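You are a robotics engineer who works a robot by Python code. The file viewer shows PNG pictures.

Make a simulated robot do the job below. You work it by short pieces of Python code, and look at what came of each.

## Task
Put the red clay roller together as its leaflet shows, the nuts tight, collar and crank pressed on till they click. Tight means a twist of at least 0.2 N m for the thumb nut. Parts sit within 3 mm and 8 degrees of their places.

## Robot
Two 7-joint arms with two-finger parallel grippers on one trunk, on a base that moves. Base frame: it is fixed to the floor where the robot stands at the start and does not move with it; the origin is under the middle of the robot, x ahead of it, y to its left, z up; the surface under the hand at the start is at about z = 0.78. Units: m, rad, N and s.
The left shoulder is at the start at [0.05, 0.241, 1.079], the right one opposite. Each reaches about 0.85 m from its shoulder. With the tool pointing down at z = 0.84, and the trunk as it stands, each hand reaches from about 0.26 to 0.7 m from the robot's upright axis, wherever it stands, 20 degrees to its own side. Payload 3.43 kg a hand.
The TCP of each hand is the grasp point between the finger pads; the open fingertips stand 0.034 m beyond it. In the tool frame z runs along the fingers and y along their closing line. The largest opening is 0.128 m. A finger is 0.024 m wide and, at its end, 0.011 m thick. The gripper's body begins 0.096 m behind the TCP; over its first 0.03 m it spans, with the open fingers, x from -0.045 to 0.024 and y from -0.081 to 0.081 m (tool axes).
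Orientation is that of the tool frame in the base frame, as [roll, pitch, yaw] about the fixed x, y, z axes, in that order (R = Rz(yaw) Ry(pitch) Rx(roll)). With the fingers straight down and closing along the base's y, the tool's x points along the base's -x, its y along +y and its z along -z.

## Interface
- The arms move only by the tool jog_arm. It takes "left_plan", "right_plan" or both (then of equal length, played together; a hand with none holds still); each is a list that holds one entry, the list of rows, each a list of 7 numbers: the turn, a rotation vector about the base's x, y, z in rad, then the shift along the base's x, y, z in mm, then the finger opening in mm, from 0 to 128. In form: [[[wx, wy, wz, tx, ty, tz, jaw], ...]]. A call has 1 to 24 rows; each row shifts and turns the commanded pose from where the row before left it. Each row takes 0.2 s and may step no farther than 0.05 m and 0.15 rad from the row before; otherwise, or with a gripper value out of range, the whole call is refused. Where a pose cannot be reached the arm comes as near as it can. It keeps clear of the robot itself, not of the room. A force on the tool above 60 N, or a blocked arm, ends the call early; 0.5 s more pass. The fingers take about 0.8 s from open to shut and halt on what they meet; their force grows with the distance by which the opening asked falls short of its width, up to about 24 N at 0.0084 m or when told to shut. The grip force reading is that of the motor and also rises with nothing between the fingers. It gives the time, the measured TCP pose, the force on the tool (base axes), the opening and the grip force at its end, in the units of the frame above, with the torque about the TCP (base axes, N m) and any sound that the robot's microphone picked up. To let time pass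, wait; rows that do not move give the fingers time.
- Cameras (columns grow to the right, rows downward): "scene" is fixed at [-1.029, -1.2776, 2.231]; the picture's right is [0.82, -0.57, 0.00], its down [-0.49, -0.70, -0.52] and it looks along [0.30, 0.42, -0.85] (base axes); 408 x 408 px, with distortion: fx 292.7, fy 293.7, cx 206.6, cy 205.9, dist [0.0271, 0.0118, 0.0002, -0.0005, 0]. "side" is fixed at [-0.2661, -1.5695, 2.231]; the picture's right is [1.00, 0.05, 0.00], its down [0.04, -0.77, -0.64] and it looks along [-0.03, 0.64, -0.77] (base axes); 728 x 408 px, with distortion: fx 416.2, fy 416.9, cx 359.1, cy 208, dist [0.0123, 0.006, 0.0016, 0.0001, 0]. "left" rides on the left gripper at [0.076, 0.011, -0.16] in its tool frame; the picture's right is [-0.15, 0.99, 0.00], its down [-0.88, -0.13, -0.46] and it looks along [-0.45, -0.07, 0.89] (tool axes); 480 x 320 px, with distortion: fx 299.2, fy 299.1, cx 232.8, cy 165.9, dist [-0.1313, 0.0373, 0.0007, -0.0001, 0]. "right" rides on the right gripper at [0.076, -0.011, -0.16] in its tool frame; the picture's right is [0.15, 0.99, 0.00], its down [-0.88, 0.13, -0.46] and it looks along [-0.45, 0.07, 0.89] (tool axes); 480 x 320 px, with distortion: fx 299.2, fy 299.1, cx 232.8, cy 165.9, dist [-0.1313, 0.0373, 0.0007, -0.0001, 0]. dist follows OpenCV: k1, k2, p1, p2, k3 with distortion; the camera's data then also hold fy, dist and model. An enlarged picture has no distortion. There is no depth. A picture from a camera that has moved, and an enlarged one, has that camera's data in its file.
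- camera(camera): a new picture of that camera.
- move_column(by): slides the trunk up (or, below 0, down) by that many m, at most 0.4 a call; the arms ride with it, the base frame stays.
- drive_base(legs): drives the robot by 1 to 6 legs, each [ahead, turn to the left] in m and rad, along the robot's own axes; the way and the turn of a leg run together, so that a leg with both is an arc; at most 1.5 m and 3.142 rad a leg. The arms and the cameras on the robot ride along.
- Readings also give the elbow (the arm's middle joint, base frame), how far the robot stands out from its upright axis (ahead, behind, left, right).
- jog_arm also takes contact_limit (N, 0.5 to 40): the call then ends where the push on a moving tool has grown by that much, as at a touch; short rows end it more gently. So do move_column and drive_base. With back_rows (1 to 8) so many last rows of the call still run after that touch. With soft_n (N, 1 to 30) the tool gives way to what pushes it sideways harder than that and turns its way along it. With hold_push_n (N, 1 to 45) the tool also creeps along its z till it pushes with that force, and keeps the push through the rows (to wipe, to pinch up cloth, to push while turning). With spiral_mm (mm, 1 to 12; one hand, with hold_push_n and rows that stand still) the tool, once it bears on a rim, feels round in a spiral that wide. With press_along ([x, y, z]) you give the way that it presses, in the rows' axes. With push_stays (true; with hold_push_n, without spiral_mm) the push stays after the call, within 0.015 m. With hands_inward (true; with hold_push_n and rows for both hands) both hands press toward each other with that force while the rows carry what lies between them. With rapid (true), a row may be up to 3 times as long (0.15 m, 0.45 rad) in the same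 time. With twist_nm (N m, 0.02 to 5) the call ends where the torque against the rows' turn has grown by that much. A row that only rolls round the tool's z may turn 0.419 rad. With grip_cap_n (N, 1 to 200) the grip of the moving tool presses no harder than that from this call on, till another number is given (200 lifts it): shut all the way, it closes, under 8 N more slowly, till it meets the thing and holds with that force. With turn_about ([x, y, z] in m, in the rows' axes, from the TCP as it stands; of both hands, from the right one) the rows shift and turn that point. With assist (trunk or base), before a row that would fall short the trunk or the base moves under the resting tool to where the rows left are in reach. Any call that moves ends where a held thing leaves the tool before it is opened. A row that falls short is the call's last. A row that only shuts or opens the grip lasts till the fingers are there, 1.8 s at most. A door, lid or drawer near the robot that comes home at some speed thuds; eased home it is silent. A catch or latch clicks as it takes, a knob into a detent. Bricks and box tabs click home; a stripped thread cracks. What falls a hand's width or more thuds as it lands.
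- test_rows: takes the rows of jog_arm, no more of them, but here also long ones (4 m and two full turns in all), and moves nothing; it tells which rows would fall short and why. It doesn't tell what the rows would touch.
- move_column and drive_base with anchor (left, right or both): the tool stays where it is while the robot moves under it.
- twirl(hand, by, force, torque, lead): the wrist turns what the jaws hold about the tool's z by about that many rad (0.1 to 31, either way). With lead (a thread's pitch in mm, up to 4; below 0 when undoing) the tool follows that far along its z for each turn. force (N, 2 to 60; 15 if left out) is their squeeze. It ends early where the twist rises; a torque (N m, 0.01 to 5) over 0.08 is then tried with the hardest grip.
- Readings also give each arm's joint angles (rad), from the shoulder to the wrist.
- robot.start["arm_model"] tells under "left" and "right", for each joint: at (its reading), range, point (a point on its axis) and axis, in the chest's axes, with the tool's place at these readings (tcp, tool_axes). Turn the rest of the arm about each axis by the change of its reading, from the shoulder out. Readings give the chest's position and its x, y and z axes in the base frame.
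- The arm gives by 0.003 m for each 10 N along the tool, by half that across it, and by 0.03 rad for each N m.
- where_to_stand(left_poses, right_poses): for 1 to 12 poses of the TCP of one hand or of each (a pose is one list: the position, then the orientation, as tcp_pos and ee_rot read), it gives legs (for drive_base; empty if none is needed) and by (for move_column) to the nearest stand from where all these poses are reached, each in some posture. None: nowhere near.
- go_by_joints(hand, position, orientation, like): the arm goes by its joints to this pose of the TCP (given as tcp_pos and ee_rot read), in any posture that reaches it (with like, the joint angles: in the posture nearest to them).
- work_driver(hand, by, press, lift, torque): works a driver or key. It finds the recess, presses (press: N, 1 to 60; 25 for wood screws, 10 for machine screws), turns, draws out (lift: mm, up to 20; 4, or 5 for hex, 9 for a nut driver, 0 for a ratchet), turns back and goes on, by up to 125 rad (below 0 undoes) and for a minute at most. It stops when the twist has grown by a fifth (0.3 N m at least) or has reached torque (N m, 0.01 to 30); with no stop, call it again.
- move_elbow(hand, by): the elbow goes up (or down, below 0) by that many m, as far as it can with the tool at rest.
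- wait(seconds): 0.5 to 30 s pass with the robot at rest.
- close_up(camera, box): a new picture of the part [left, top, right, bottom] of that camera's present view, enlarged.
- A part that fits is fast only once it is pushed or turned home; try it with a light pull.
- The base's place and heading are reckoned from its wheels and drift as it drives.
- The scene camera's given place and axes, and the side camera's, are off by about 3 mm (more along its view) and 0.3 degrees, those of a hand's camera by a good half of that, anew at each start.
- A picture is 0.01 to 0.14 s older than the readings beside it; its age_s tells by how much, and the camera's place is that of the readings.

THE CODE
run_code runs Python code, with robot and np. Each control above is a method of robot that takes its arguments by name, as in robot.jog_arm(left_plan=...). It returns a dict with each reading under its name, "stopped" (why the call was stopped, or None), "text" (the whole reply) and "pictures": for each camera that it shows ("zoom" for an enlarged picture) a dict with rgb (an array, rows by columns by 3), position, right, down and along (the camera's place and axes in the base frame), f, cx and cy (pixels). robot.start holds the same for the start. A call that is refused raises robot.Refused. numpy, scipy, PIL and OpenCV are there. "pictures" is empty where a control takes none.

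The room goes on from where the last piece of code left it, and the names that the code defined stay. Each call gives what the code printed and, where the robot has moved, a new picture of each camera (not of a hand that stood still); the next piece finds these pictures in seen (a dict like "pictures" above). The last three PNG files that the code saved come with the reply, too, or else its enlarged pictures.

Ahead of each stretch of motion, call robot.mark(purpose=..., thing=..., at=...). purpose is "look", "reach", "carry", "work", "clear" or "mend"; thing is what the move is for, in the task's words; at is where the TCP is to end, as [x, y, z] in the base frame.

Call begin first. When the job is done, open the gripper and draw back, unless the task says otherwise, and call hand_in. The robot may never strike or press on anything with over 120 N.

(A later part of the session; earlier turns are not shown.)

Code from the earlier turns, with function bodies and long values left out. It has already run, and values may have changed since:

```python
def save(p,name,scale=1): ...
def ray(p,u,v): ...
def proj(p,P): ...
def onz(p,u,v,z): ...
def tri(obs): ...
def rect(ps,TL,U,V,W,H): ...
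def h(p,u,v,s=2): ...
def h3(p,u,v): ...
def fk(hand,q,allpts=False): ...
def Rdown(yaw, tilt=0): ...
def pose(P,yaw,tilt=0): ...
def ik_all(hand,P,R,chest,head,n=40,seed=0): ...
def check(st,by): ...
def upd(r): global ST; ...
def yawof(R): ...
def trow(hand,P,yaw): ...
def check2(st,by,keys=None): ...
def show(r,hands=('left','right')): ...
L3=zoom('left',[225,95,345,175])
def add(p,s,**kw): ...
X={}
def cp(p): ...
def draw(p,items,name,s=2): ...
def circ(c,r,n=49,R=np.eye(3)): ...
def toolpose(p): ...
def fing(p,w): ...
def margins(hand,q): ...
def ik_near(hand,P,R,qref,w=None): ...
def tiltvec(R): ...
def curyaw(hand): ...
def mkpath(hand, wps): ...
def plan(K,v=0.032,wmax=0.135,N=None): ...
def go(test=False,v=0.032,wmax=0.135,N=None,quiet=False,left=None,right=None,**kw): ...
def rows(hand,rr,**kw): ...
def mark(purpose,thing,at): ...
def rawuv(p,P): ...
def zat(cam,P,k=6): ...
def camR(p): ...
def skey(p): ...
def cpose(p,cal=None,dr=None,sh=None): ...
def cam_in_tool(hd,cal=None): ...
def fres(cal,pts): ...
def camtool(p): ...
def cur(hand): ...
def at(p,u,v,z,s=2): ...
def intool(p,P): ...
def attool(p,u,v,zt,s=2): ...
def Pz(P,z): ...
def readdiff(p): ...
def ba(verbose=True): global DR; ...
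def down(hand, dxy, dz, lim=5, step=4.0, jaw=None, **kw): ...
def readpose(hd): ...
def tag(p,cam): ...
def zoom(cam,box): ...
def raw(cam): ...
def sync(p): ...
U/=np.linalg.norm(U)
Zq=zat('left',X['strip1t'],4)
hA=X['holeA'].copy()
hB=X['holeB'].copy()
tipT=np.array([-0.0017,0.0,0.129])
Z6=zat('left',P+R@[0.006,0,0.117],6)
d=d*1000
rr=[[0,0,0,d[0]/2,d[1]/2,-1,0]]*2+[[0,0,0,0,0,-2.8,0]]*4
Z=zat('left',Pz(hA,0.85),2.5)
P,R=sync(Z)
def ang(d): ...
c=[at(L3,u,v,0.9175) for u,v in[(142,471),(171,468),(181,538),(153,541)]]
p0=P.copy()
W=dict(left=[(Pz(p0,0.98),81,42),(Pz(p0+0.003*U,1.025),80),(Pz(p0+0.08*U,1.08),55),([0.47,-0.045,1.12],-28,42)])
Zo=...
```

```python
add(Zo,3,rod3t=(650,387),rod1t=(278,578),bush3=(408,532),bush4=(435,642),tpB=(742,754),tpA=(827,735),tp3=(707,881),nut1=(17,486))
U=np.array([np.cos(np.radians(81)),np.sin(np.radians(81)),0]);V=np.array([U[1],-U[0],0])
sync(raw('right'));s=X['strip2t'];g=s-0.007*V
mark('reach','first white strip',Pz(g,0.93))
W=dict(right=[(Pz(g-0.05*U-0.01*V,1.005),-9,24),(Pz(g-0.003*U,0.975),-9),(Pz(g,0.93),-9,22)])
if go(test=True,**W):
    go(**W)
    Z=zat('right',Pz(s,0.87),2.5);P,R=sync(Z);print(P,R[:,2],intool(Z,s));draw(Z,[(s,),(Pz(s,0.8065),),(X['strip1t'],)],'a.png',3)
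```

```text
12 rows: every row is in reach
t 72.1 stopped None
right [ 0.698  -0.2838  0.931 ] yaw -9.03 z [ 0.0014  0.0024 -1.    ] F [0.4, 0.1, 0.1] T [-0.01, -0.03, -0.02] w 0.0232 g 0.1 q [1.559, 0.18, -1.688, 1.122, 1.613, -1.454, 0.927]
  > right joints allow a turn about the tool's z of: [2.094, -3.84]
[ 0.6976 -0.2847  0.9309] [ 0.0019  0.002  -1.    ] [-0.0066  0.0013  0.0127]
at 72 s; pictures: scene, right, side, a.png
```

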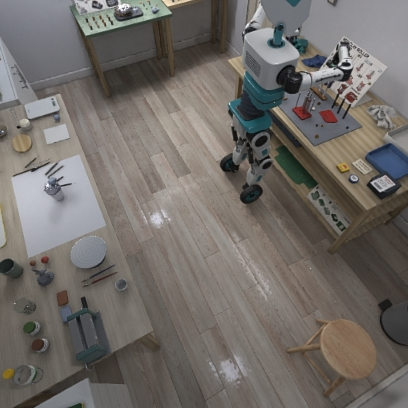

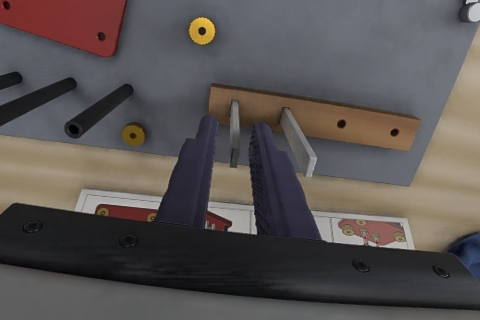

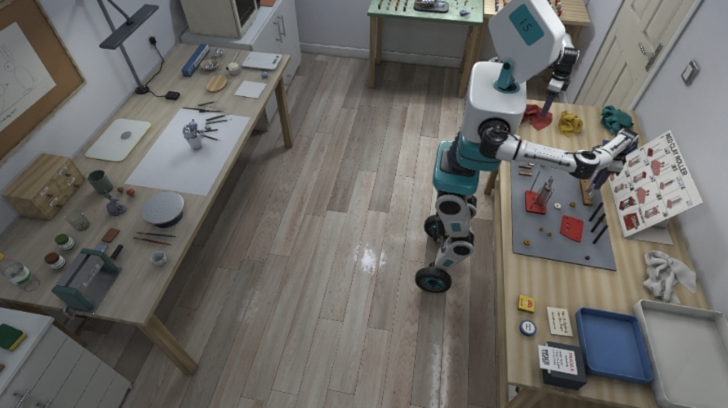

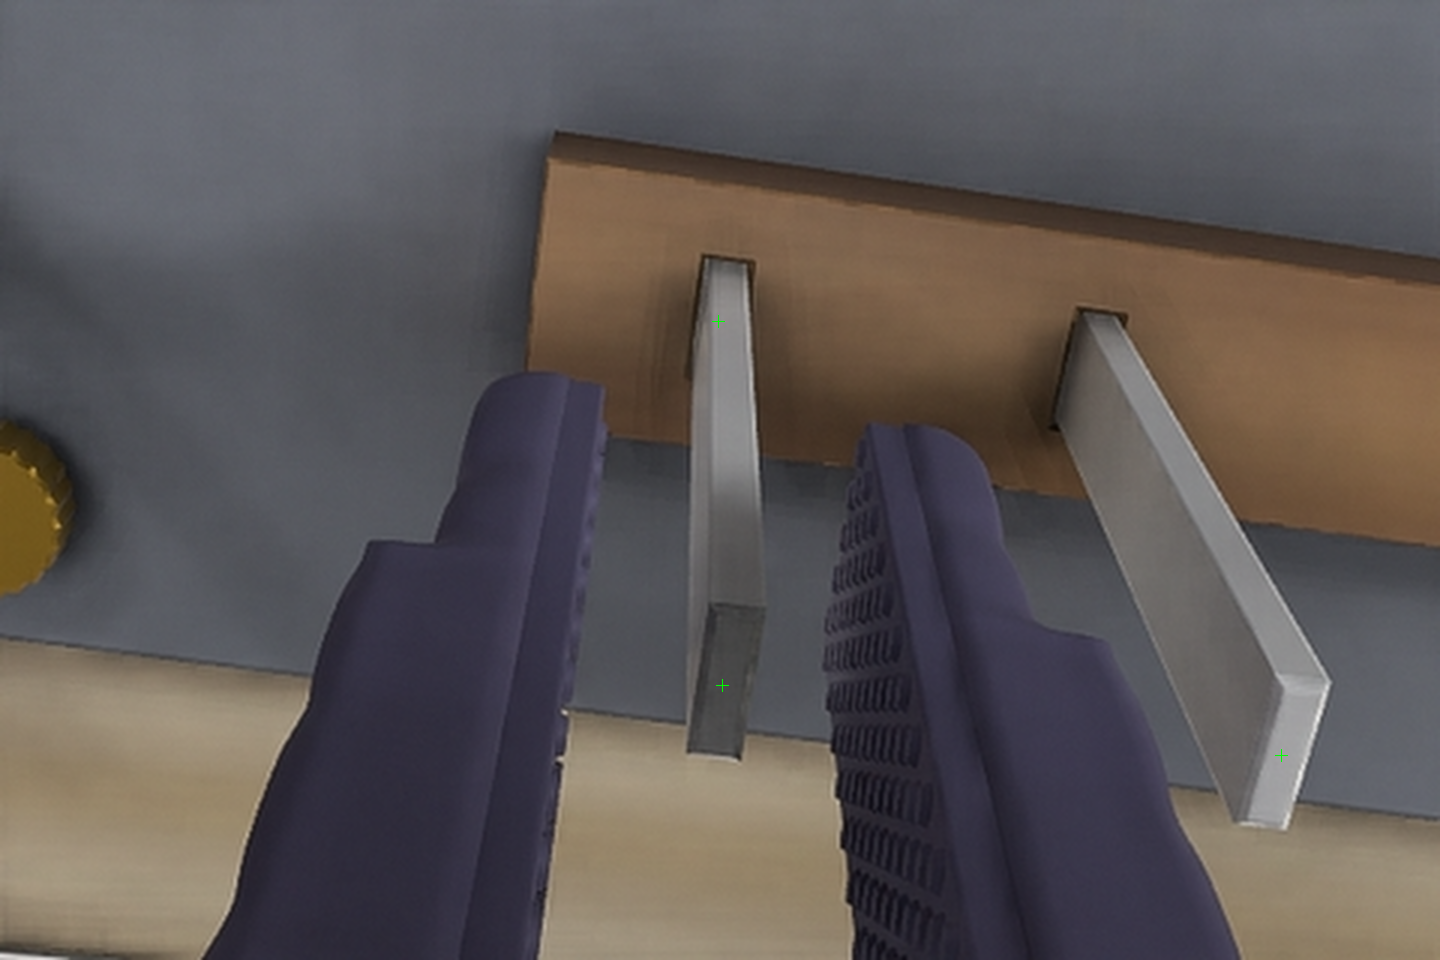

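```python
add(Z,3,strip2t=(726,682),strip1t=(1285,754))
Zr=zat('right',[0.70,-0.39,0.86],3);draw(Zr,[(X['sp1t'],),(X['nut3'],)],'b.png',2)
t=attool(Z,726,682,0.0127,3);print(t);d=U*t[1]*1000
rows('right',[[0,0,0,d[0],d[1],0,12]]);rows('right',[[0,0,0,0,0,0,0]])
Z=zat('right',Pz(s,0.87),3.5);P,R=sync(Z);print(P,R[:,2],intool(Z,s));draw(Z,[(s,),(Pz(s,0.8065),)],'a.png',3)
```

```text
[-0.0063  0.0016  0.0127]
t 72.8 stopped None
right [ 0.6974 -0.2827  0.9308] yaw -9.03 z [ 0.0014  0.0024 -1.    ] F [0.0, 0.6, -0.1] T [-0.02, 0.01, -0.02] w 0.012 g 0.0 q [1.559, 0.175, -1.688, 1.115, 1.613, -1.456, 0.925]
  > right joints allow a turn about the tool's z of: [2.094, -3.84]
t 73.4 stopped None
right [ 0.6974 -0.2827  0.9307] yaw -9.03 z [ 0.0014  0.0024 -1.    ] F [0.1, 0.4, 0.0] T [0.01, 0.0, 0.02] w 0.0039 g 24.3 q [1.559, 0.175, -1.688, 1.115, 1.613, -1.456, 0.925]
  > right joints allow a turn about the tool's z of: [2.094, -3.84]
[ 0.6976 -0.283   0.9307] [ 0.0016  0.003  -1.    ] [-0.0068 -0.0004  0.0125]
at 73 s; pictures: scene, right, side, b.png, a.png
```

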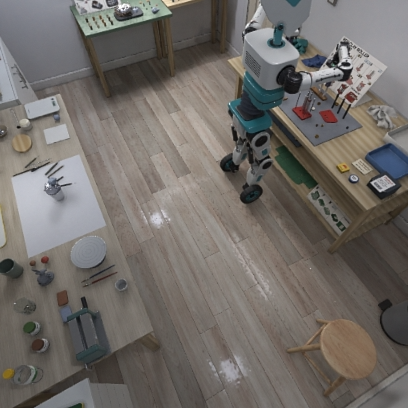

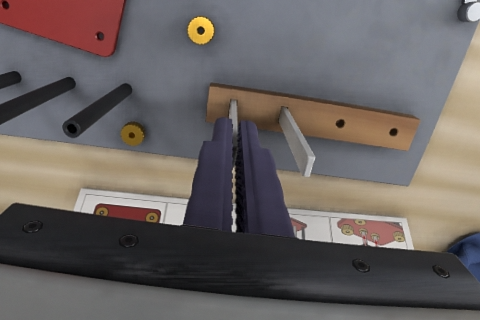

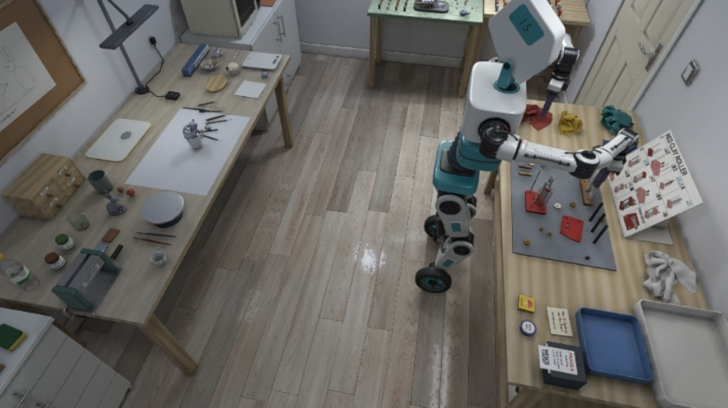

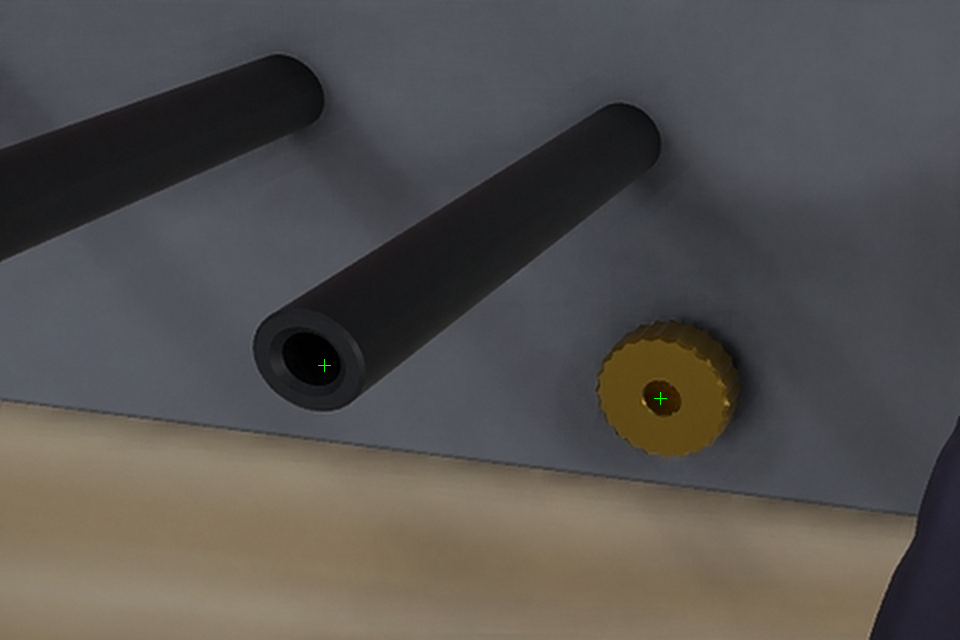

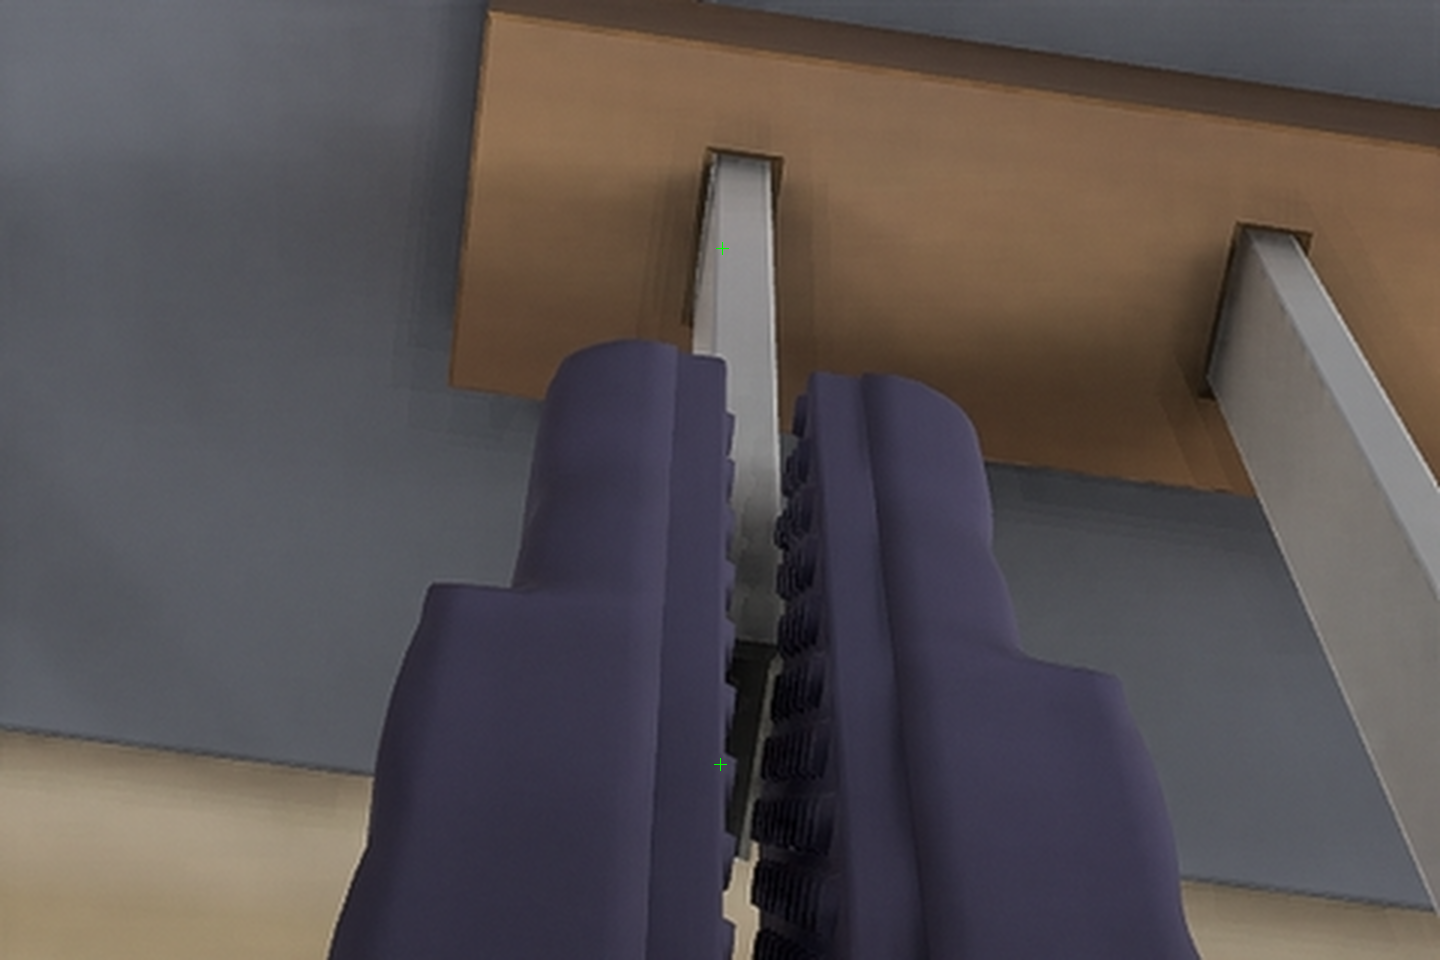

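```python
add(Zr,2,sp1t=(308,360),nut3=(661,398))
sT=intool(Z,at(Z,734,240,0.8065,3));print(sT)
p0=cur('right')[0];sl=X['slotA'];tg=Pz(sl,0.955)-Rdown(-9)@np.array([sT[0],0,0])
mark('carry','first white strip',Pz(tg,0.93))
W=dict(right=[(Pz(p0,0.96),-9,0),(Pz(p0-0.03*V,1.05),-9),(Pz(tg+0.09*V,1.125),-9),(Pz(tg+0.01*V,1.132),-9),(Pz(tg-0.008*V,1.09),-9),(Pz(tg-0.007*V,1.0),-9),(tg-0.002*V,-9)])
if go(test=True,**W):
    go(**W)
    Z=zat('right',Pz(sl,0.83),2.5);P,R=sync(Z);print(P,R[:,2],intool(Z,sl));draw(Z,[(sl,),(X['slotB'],),(X['rod1t'],),(X['rod3t'],)],'a.png',3)
    Z6=zat('right',Pz(sl,0.81),6);draw(Z6,[(sl,)],'b.png',2)
```

```text
[-0.0058  0.0002  0.1242]
19 rows: every row is in reach
t 77.6 stopped None
right [ 0.4528 -0.3214  0.954 ] yaw -9.03 z [-0.0037 -0.0041 -1.    ] F [0.6, 0.5, -0.1] T [0.02, 0.0, 0.01] w 0.0039 g 24.0 q [1.627, 0.686, -1.698, 2.276, 1.546, -1.478, 1.573]
  > right joints allow a turn about the tool's z of: [1.396, -4.538]
[ 0.4532 -0.3214  0.9538] [-0.0031 -0.004  -1.    ] [-0.0089  0.0021  0.1489]
at 78 s; pictures: scene, right, side, a.png, b.png
```

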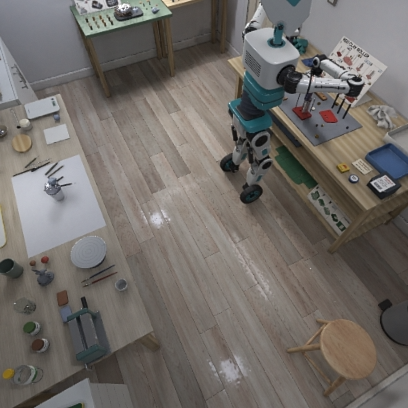

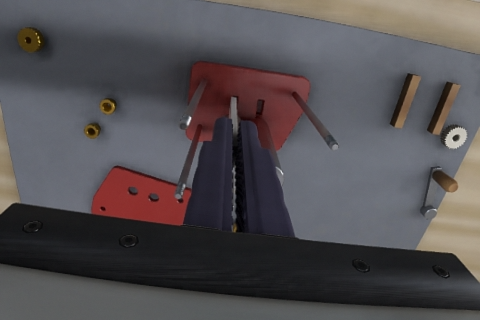

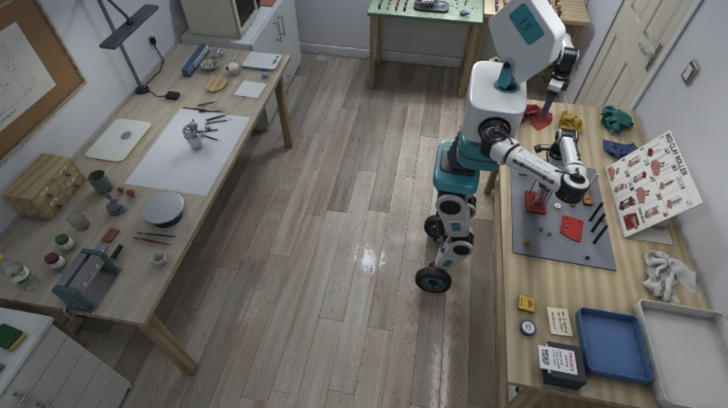

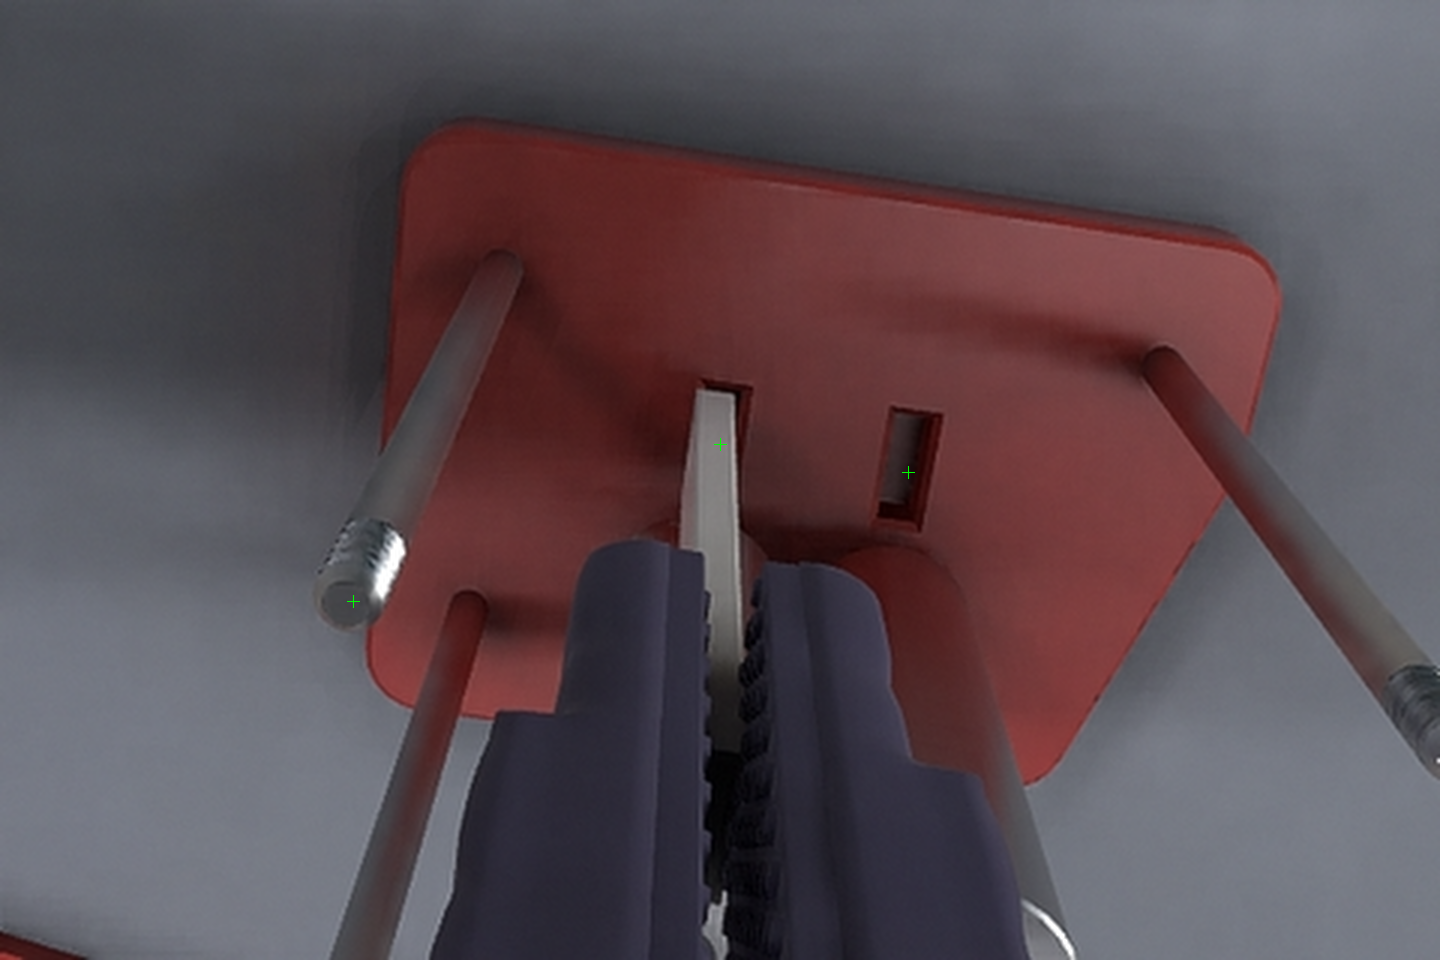

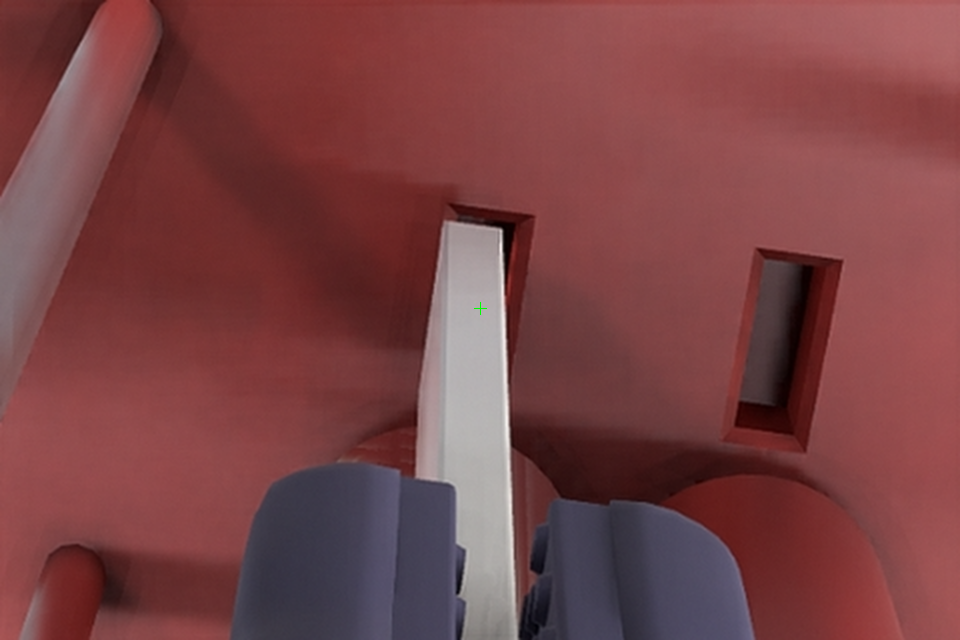

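```python
add(Z6,2,slotB=(783,349));add(Z,3,rod1t=(346,605))
D=ba(['slotA','sp1t']);P,R=sync(Z6)
for zt in(0.13,0.135,0.14): print(attool(Z6,473,224,zt))
print('slot front edge',intool(Z6,at(Z6,491,209,0.8048)),'slot',intool(Z6,X['slotA']))
fT=np.array([-0.0058,0.0002,0.135]);d=(Pz(X['slotA'],0)-Pz(P+R@fT,0))*1000;print(d,(P+R@fT))
rows('right',[[0,0,0,d[0]/2,d[1]/2,-3,0],[0,0,0,d[0]/2,d[1]/2,-3,0],[0,0,0,0,0,-2,0]])
Z6=zat('right',Pz(sl,0.81),6);P,R=sync(Z6);print(P,R[:,2],intool(Z6,X['slotA']));draw(Z6,[(X['slotA'],),(X['slotB'],)],'b.png',2)
```

```text
sp1t [ 0.6875 -0.393   0.9063] sd [0.3 0.3 0.8] worst ('sc0', [0.25, -0.64])
slotA [ 0.4619 -0.3213  0.8048] sd [0.2 0.3 1. ] worst ('le7', [-0.27, -0.18])
left [ 0.3694 -0.956   0.1803 -1.671   0.6065  0.9758] sd [0.2 0.3 0.7 0.9 0.9 0.8]
right [-0.5158  0.7926  1.4816 -0.0049 -0.5847  0.0553] sd [0.2 0.3 0.7 0.9 0.9 0.7]
rms 0.5421797657057124 cost 94.00564816035134
[ 0.0031 -0.0004  0.13  ]
[ 0.0019 -0.0002  0.135 ]
[0.0007 0.     0.14  ]
slot front edge [0.0001 0.0017 0.1487] slot [-0.0087  0.0019  0.1488]
[3.0819 1.1686 0.    ] [ 0.4588 -0.3225  0.8185]
t 78.7 stopped None
right [ 0.456  -0.3177  0.9454] yaw -9.03 z [-0.0037 -0.0041 -1.    ] F [0.1, 0.3, 1.4] T [-0.01, 0.03, -0.03] w 0.0039 g 23.7 q [1.609, 0.674, -1.71, 2.26, 1.522, -1.468, 1.573]
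  > right joints allow a turn about the tool's z of: [1.396, -4.538]
[ 0.4565 -0.3177  0.9453] [-0.0026 -0.0038 -1.    ] [-0.0062 -0.0022  0.1406]
at 79 s; pictures: scene, right, side, b.png
```

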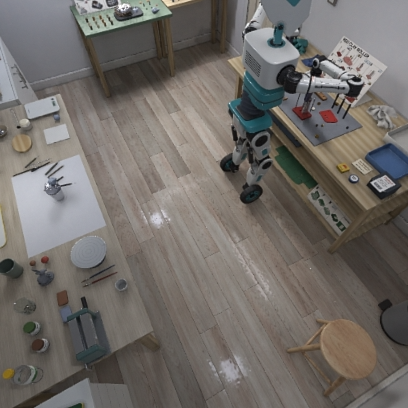

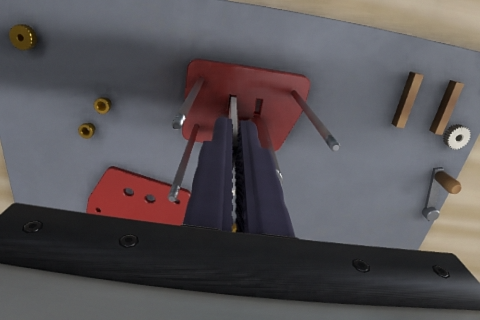

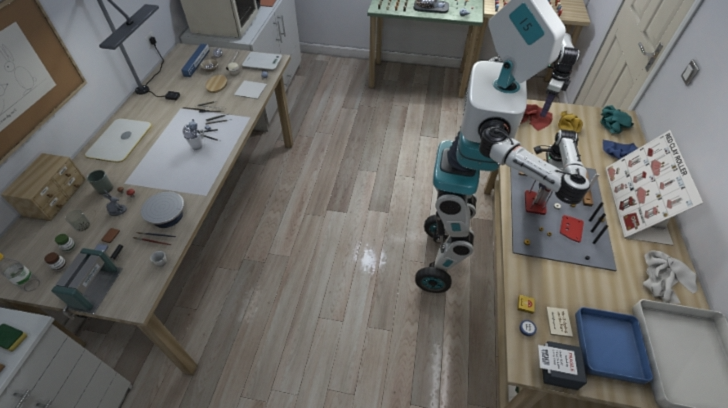

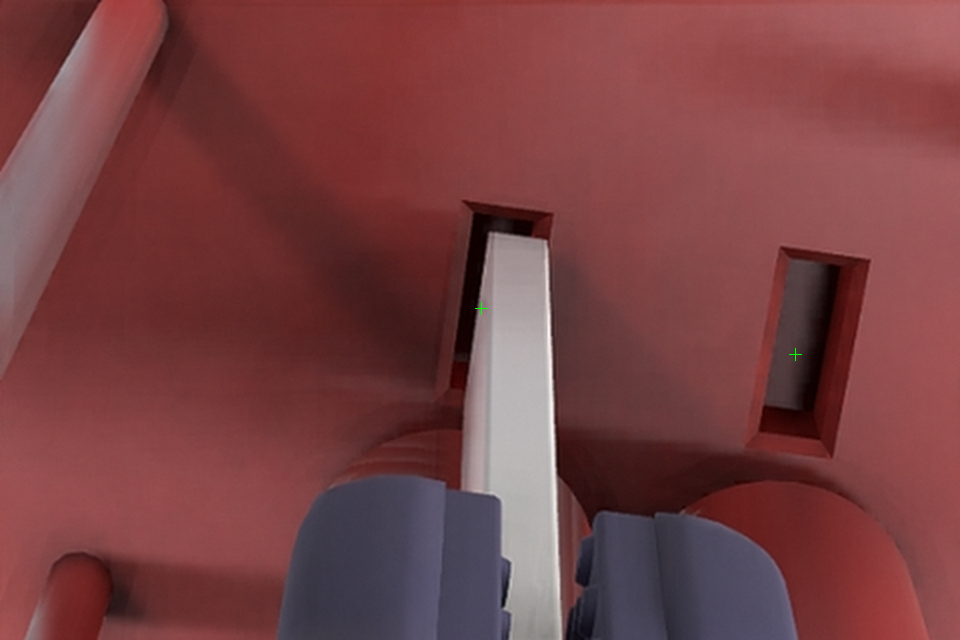

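```python
fe_=intool(Z6,at(Z6,507,206,0.8048));sb=attool(Z6,519,235,0.137);print(fe_,sb)
e=np.array([fe_[0]-0.0088-(-0.0058),fe_[1]-sb[1],0]);d=R@e;print(e,d)
down('right',d,0.018,lim=4,step=2.5)
Z6=zat('right',Pz(sl,0.81),6);P,R=sync(Z6);print(P,R[:,2],intool(Z6,X['slotA']));draw(Z6,[(X['slotA'],),(X['slotB'],)],'b.png',2)
```

```text
[ 0.0029 -0.0013  0.1406] [ 0.0015 -0.      0.137 ]
[-0.0001 -0.0012  0.    ] [-0.0001 -0.0012  0.    ]
t 80.8 stopped stopped in row 8 (right hand): the force on the tool changed by as much as was asked; the commanded pose now lies on the row's line, as far along as the tool got
right [ 0.4566 -0.3197  0.9322] yaw -9.09 z [-0.0022 -0.0073 -1.    ] F [0.2, -0.2, 0.8] T [-0.06, -0.01, 0.01] w 0.0039 g 24.5 q [1.581, 0.672, -1.73, 2.255, 1.484, -1.454, 1.573]
  > right joints allow a turn about the tool's z of: [1.396, -4.538]
  > stopped in row 8 (right hand): the force on the tool changed by as much as was asked; the commanded pose now lies on the row's line, as far along as the tool got
cam pose [ 0.4573 -0.319   0.9331]
[ 0.4573 -0.319   0.9331] [-0.002  -0.0062 -1.    ] [-0.005  -0.0008  0.1284]
at 81 s; pictures: scene, right, side, b.png
```

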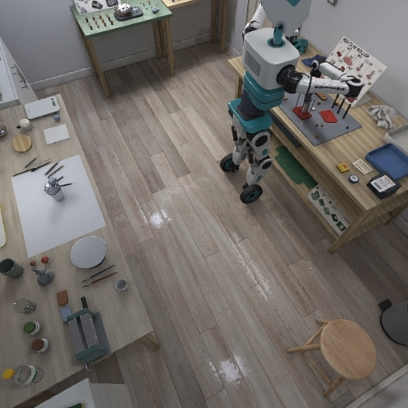

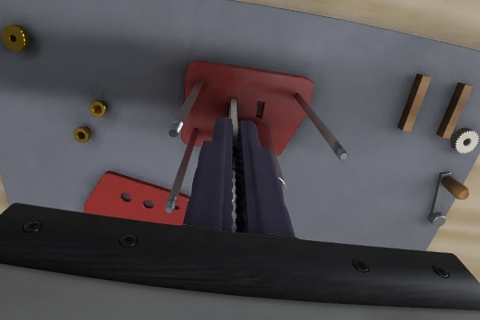

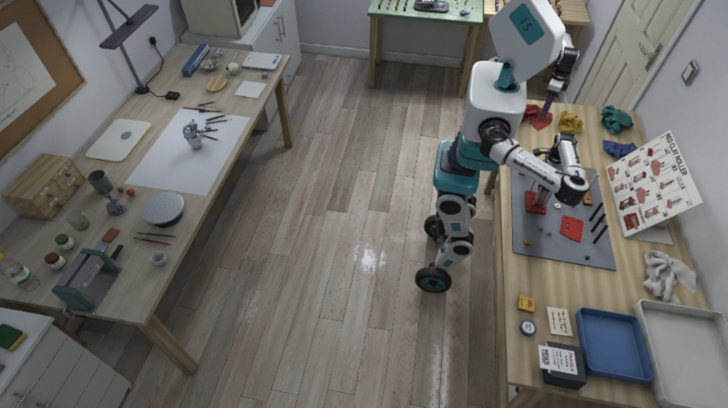

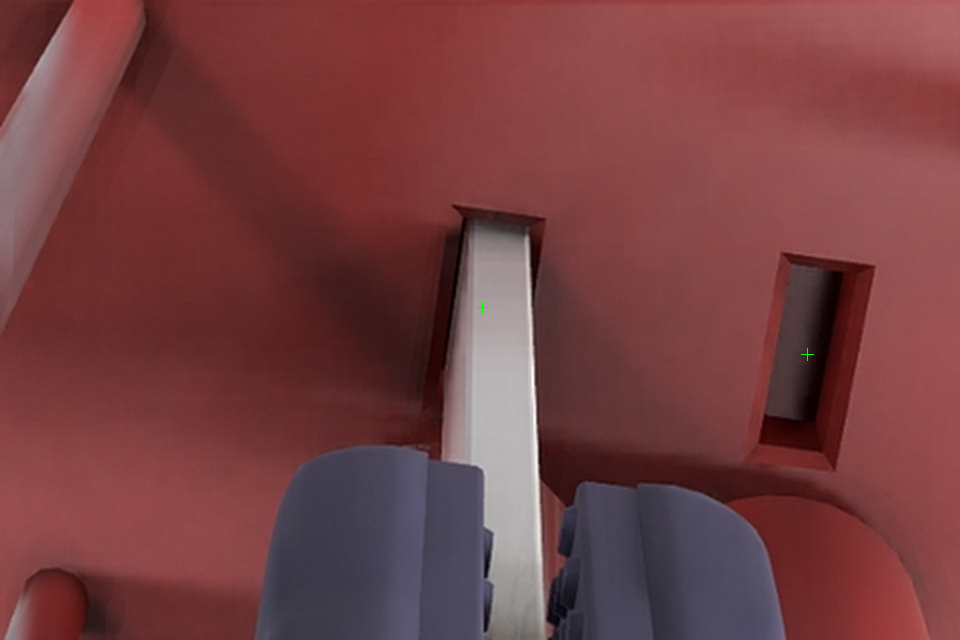

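```python
p0=P.copy();mark('clear','first white strip',Pz(p0,1.02))
rows('right',[[0,0,0,0,0,0,16]]);sync(raw('right'))
s=X['strip1t'];g=s-0.0065*V
mark('reach','second white strip',Pz(g,0.93))
W=dict(right=[(Pz(p0-0.002*V,0.985),-9,18),(Pz(p0+0.008*V,1.028),-9,22),(Pz((p0+g)/2,1.035),-9),(Pz(g-0.008*V,0.99),-9),(Pz(g,0.93),-9,22)])
if go(test=True,**W):
    go(**W)
    Z=zat('right',Pz(s,0.87),3);P,R=sync(Z);print(P,R[:,2],intool(Z,s));draw(Z,[(s,),(Pz(s,0.8065),)],'a.png',3)
    Zo=zat('left',Pz(hB,0.89),2.5);draw(Zo,[(Pz(hA,0.9723),),(Pz(hB,0.9578),),(Pz(X['slotA'],0.92),)],'b.png',2)
```

```text
t 81.6 stopped None
right [ 0.4566 -0.3197  0.9322] yaw -9.09 z [-0.0022 -0.0073 -1.    ] F [0.5, -0.2, 0.1] T [0.0, -0.02, -0.01] w 0.0157 g 0.0 q [1.581, 0.672, -1.73, 2.255, 1.484, -1.454, 1.573]
  > right joints allow a turn about the tool's z of: [1.396, -4.538]
15 rows: every row is in reach
t 85.3 stopped None
right [ 0.7062 -0.234   0.9321] yaw -9.14 z [-0.0016  0.0029 -1.    ] F [0.7, -0.3, -0.8] T [-0.04, 0.02, -0.01] w 0.0219 g 0.1 q [1.571, 0.017, -1.702, 0.97, 1.646, -1.463, 0.934]
  > right joints allow a turn about the tool's z of: [2.094, -3.84]
[ 0.7058 -0.2341  0.932 ] [-0.0015  0.0027 -1.    ] [-0.0061  0.0002  0.0138]
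at 85 s; pictures: scene, right, side, a.png, b.png
```

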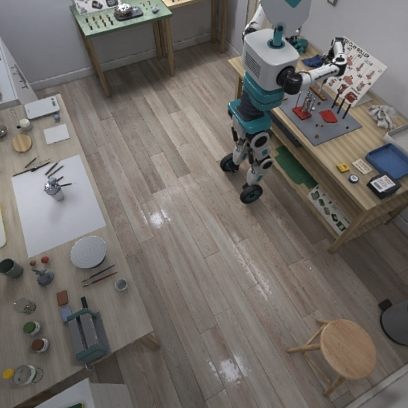

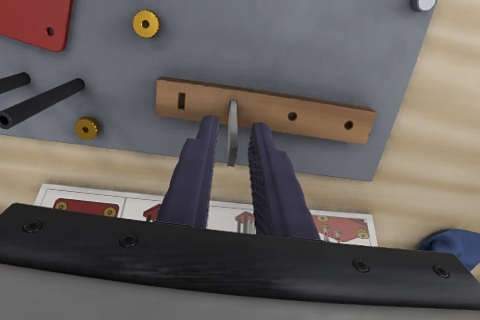

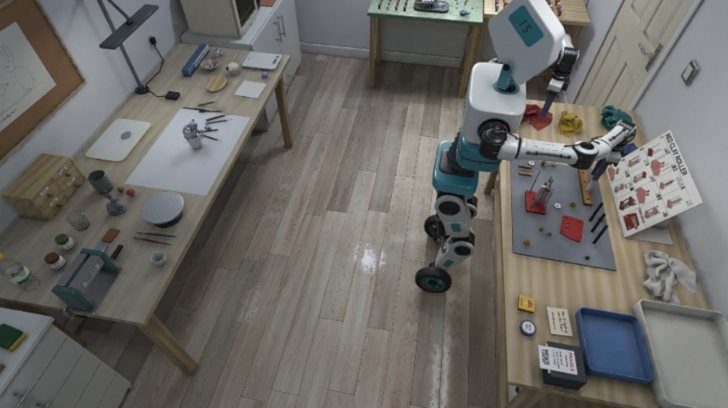

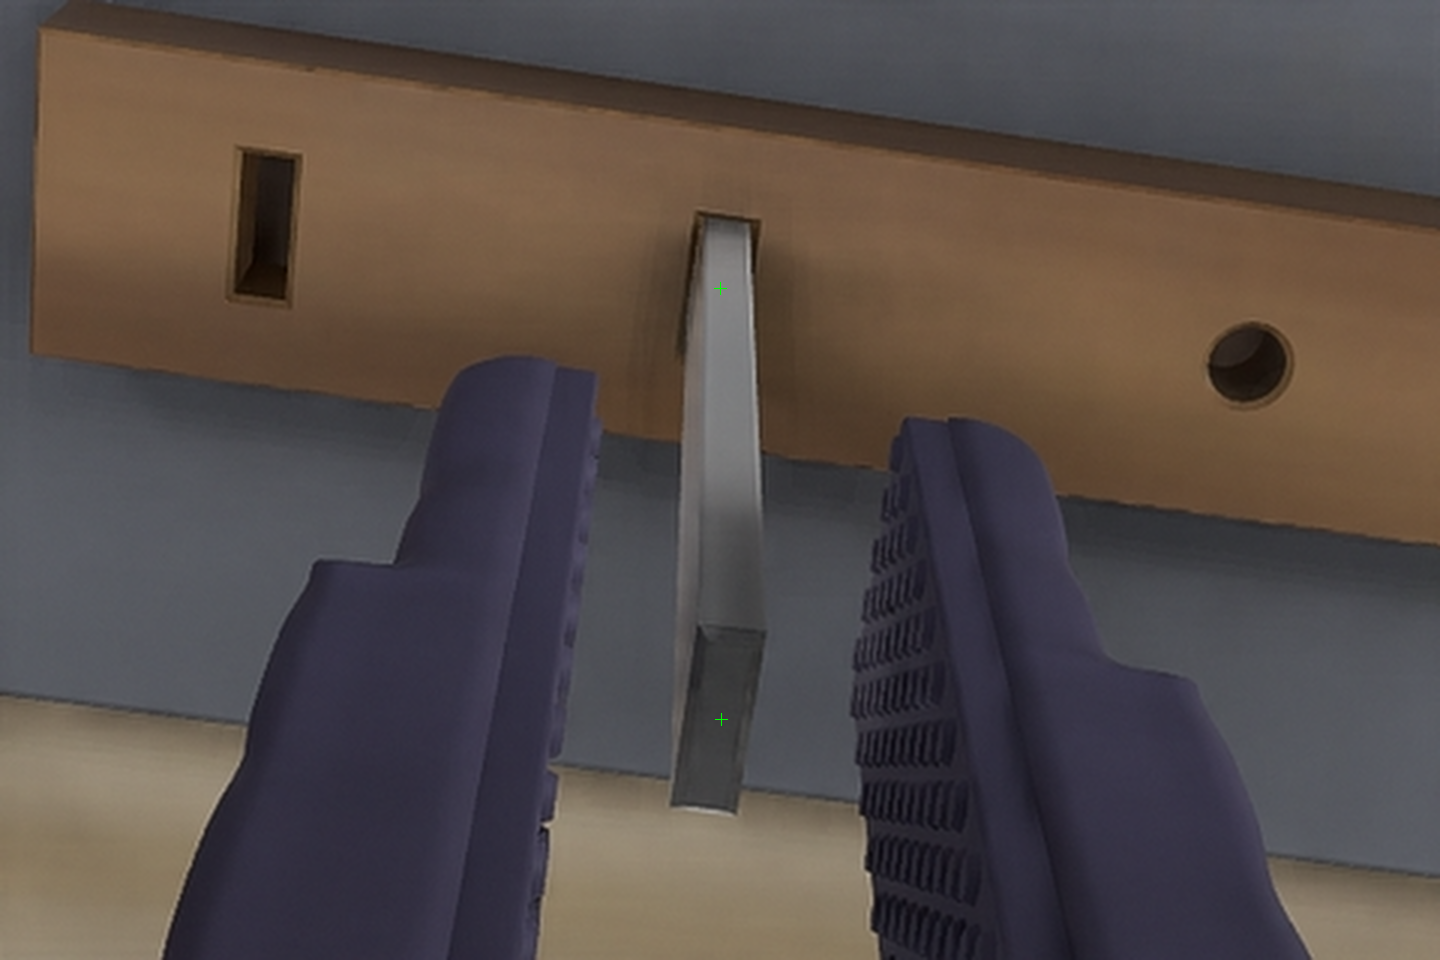

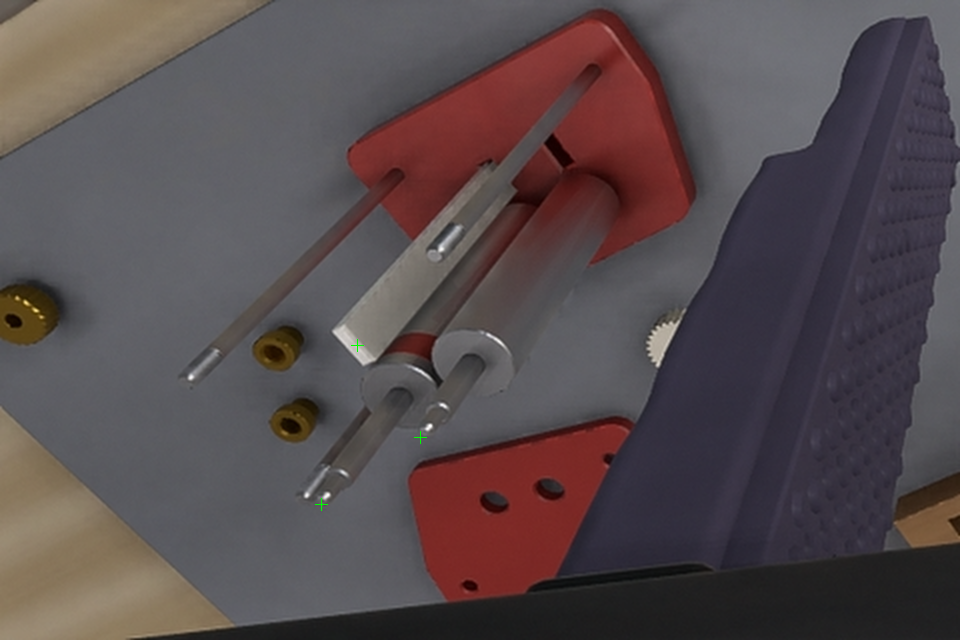

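```python
sT=intool(Z,at(Z,718,286,0.8065,3));print(sT)
rows('right',[[0,0,0,0,0,0,0]]);sync(raw('right'))
p0=cur('right')[0];sl=X['slotB'];tg=Pz(sl,0.949)-Rdown(-9)@np.array([sT[0],0,0])
mark('carry','second white strip',Pz(tg,0.934))
W=dict(right=[(Pz(p0,0.96),-9,0),(Pz(p0-0.03*V-0.003*U,1.045),-9),(Pz(tg+0.09*V+0.012*U,1.112),-9),(Pz(tg+0.01*V+0.008*U,1.12),-9),(Pz(tg-0.008*V,1.08),-9),(Pz(tg-0.006*V,1.0),-9),(tg-0.0005*V,-9)])
if go(test=True,**W):
    go(**W)
    Z6=zat('right',Pz(sl,0.81),6);P,R=sync(Z6);print(P,R[:,2],intool(Z6,sl));draw(Z6,[(sl,)],'b.png',2)
```

```text
[-0.0061 -0.0003  0.1255]
t 86.3 stopped None
right [ 0.7047 -0.2345  0.9316] yaw -9.14 z [-0.0016  0.0029 -1.    ] F [0.5, 0.6, 0.6] T [0.03, -0.02, 0.01] w 0.004 g 24.2 q [1.569, 0.021, -1.702, 0.976, 1.646, -1.461, 0.935]
  > right joints allow a turn about the tool's z of: [2.094, -3.84]
19 rows: every row is in reach
t 90.5 stopped None
right [ 0.4588 -0.2915  0.948 ] yaw -9.14 z [-0.0016  0.0029 -1.    ] F [-0.7, 0.2, 0.1] T [-0.03, 0.0, 0.01] w 0.004 g 24.1 q [1.648, 0.576, -1.719, 2.229, 1.557, -1.445, 1.634]
  > right joints allow a turn about the tool's z of: [1.396, -4.538]
[ 0.4584 -0.2912  0.9471] [-0.0015  0.003  -1.    ] [-0.0084 -0.0021  0.1423]
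at 90 s; pictures: scene, right, side, b.png
```

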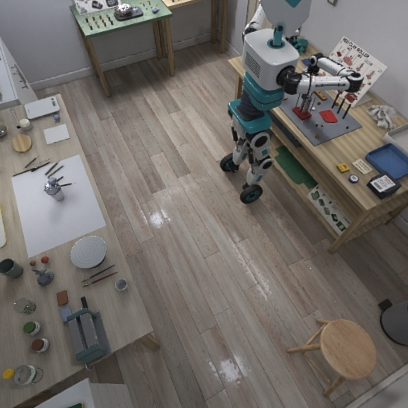

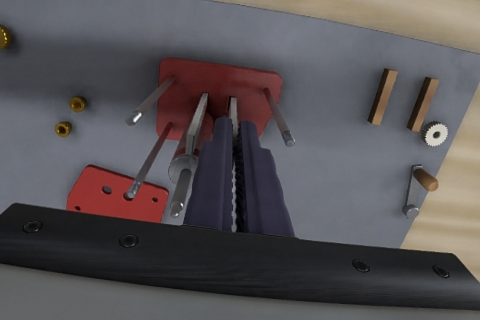

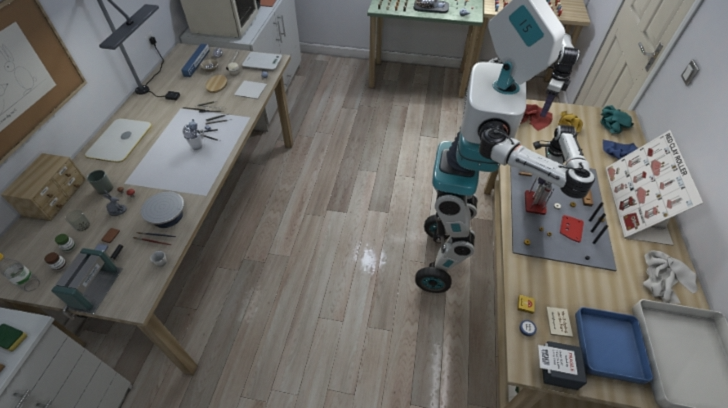

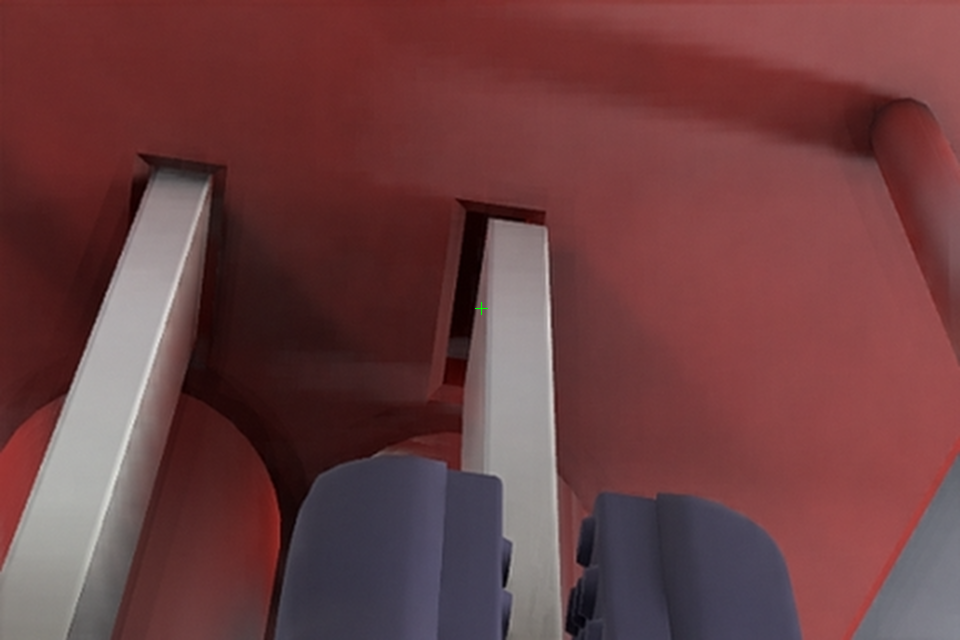

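```python
Zt=zat('right',Pz(hA,0.95),4);draw(Zt,[(Pz(hA,0.9723),),(X['rod2t'],),(circ(Pz(hA,0.9215),.013),)],'a.png',2)
fe_=intool(Z6,at(Z6,502,204,0.8048));sb=attool(Z6,518,222,0.138);print(fe_,sb)
e=np.array([fe_[0]-0.0088-(sb[0]-0.0073),fe_[1]-sb[1],0]);d=R@e*1000;print(e,d)
rr=[[0,0,0,d[0],d[1],-1,0],[0,0,0,0,0,-1.5,0]]+[[0,0,0,0,0,-2.5,0]]*6
rows('right',rr,contact_limit=4)
Z6=zat('right',Pz(sl,0.81),6);P,R=sync(Z6);print(P,R[:,2],intool(Z6,sl));draw(Z6,[(sl,)],'b.png',2)
```

```text
[ 0.0009 -0.0015  0.1423] [ 0.0006 -0.0001  0.138 ]
[-0.0012 -0.0014  0.    ] [ 0.9874 -1.6056 -0.0063]
t 92.8 stopped stopped in row 8 (right hand): the force on the tool changed by as much as was asked; the commanded pose now lies on the row's line, as far along as the tool got
right [ 0.46   -0.2934  0.933 ] yaw -9.14 z [-0.0016  0.0029 -1.    ] F [-0.6, 0.0, 0.9] T [0.02, 0.07, -0.01] w 0.004 g 24.0 q [1.618, 0.579, -1.74, 2.22, 1.518, -1.429, 1.625]
  > right joints allow a turn about the tool's z of: [1.396, -4.538]
  > stopped in row 8 (right hand): the force on the tool changed by as much as was asked; the commanded pose now lies on the row's line, as far along as the tool got
[ 0.4599 -0.2927  0.9336] [-0.0022  0.0035 -1.    ] [-0.0068 -0.0007  0.1289]
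at 93 s; pictures: scene, right, side, a.png, b.png
```

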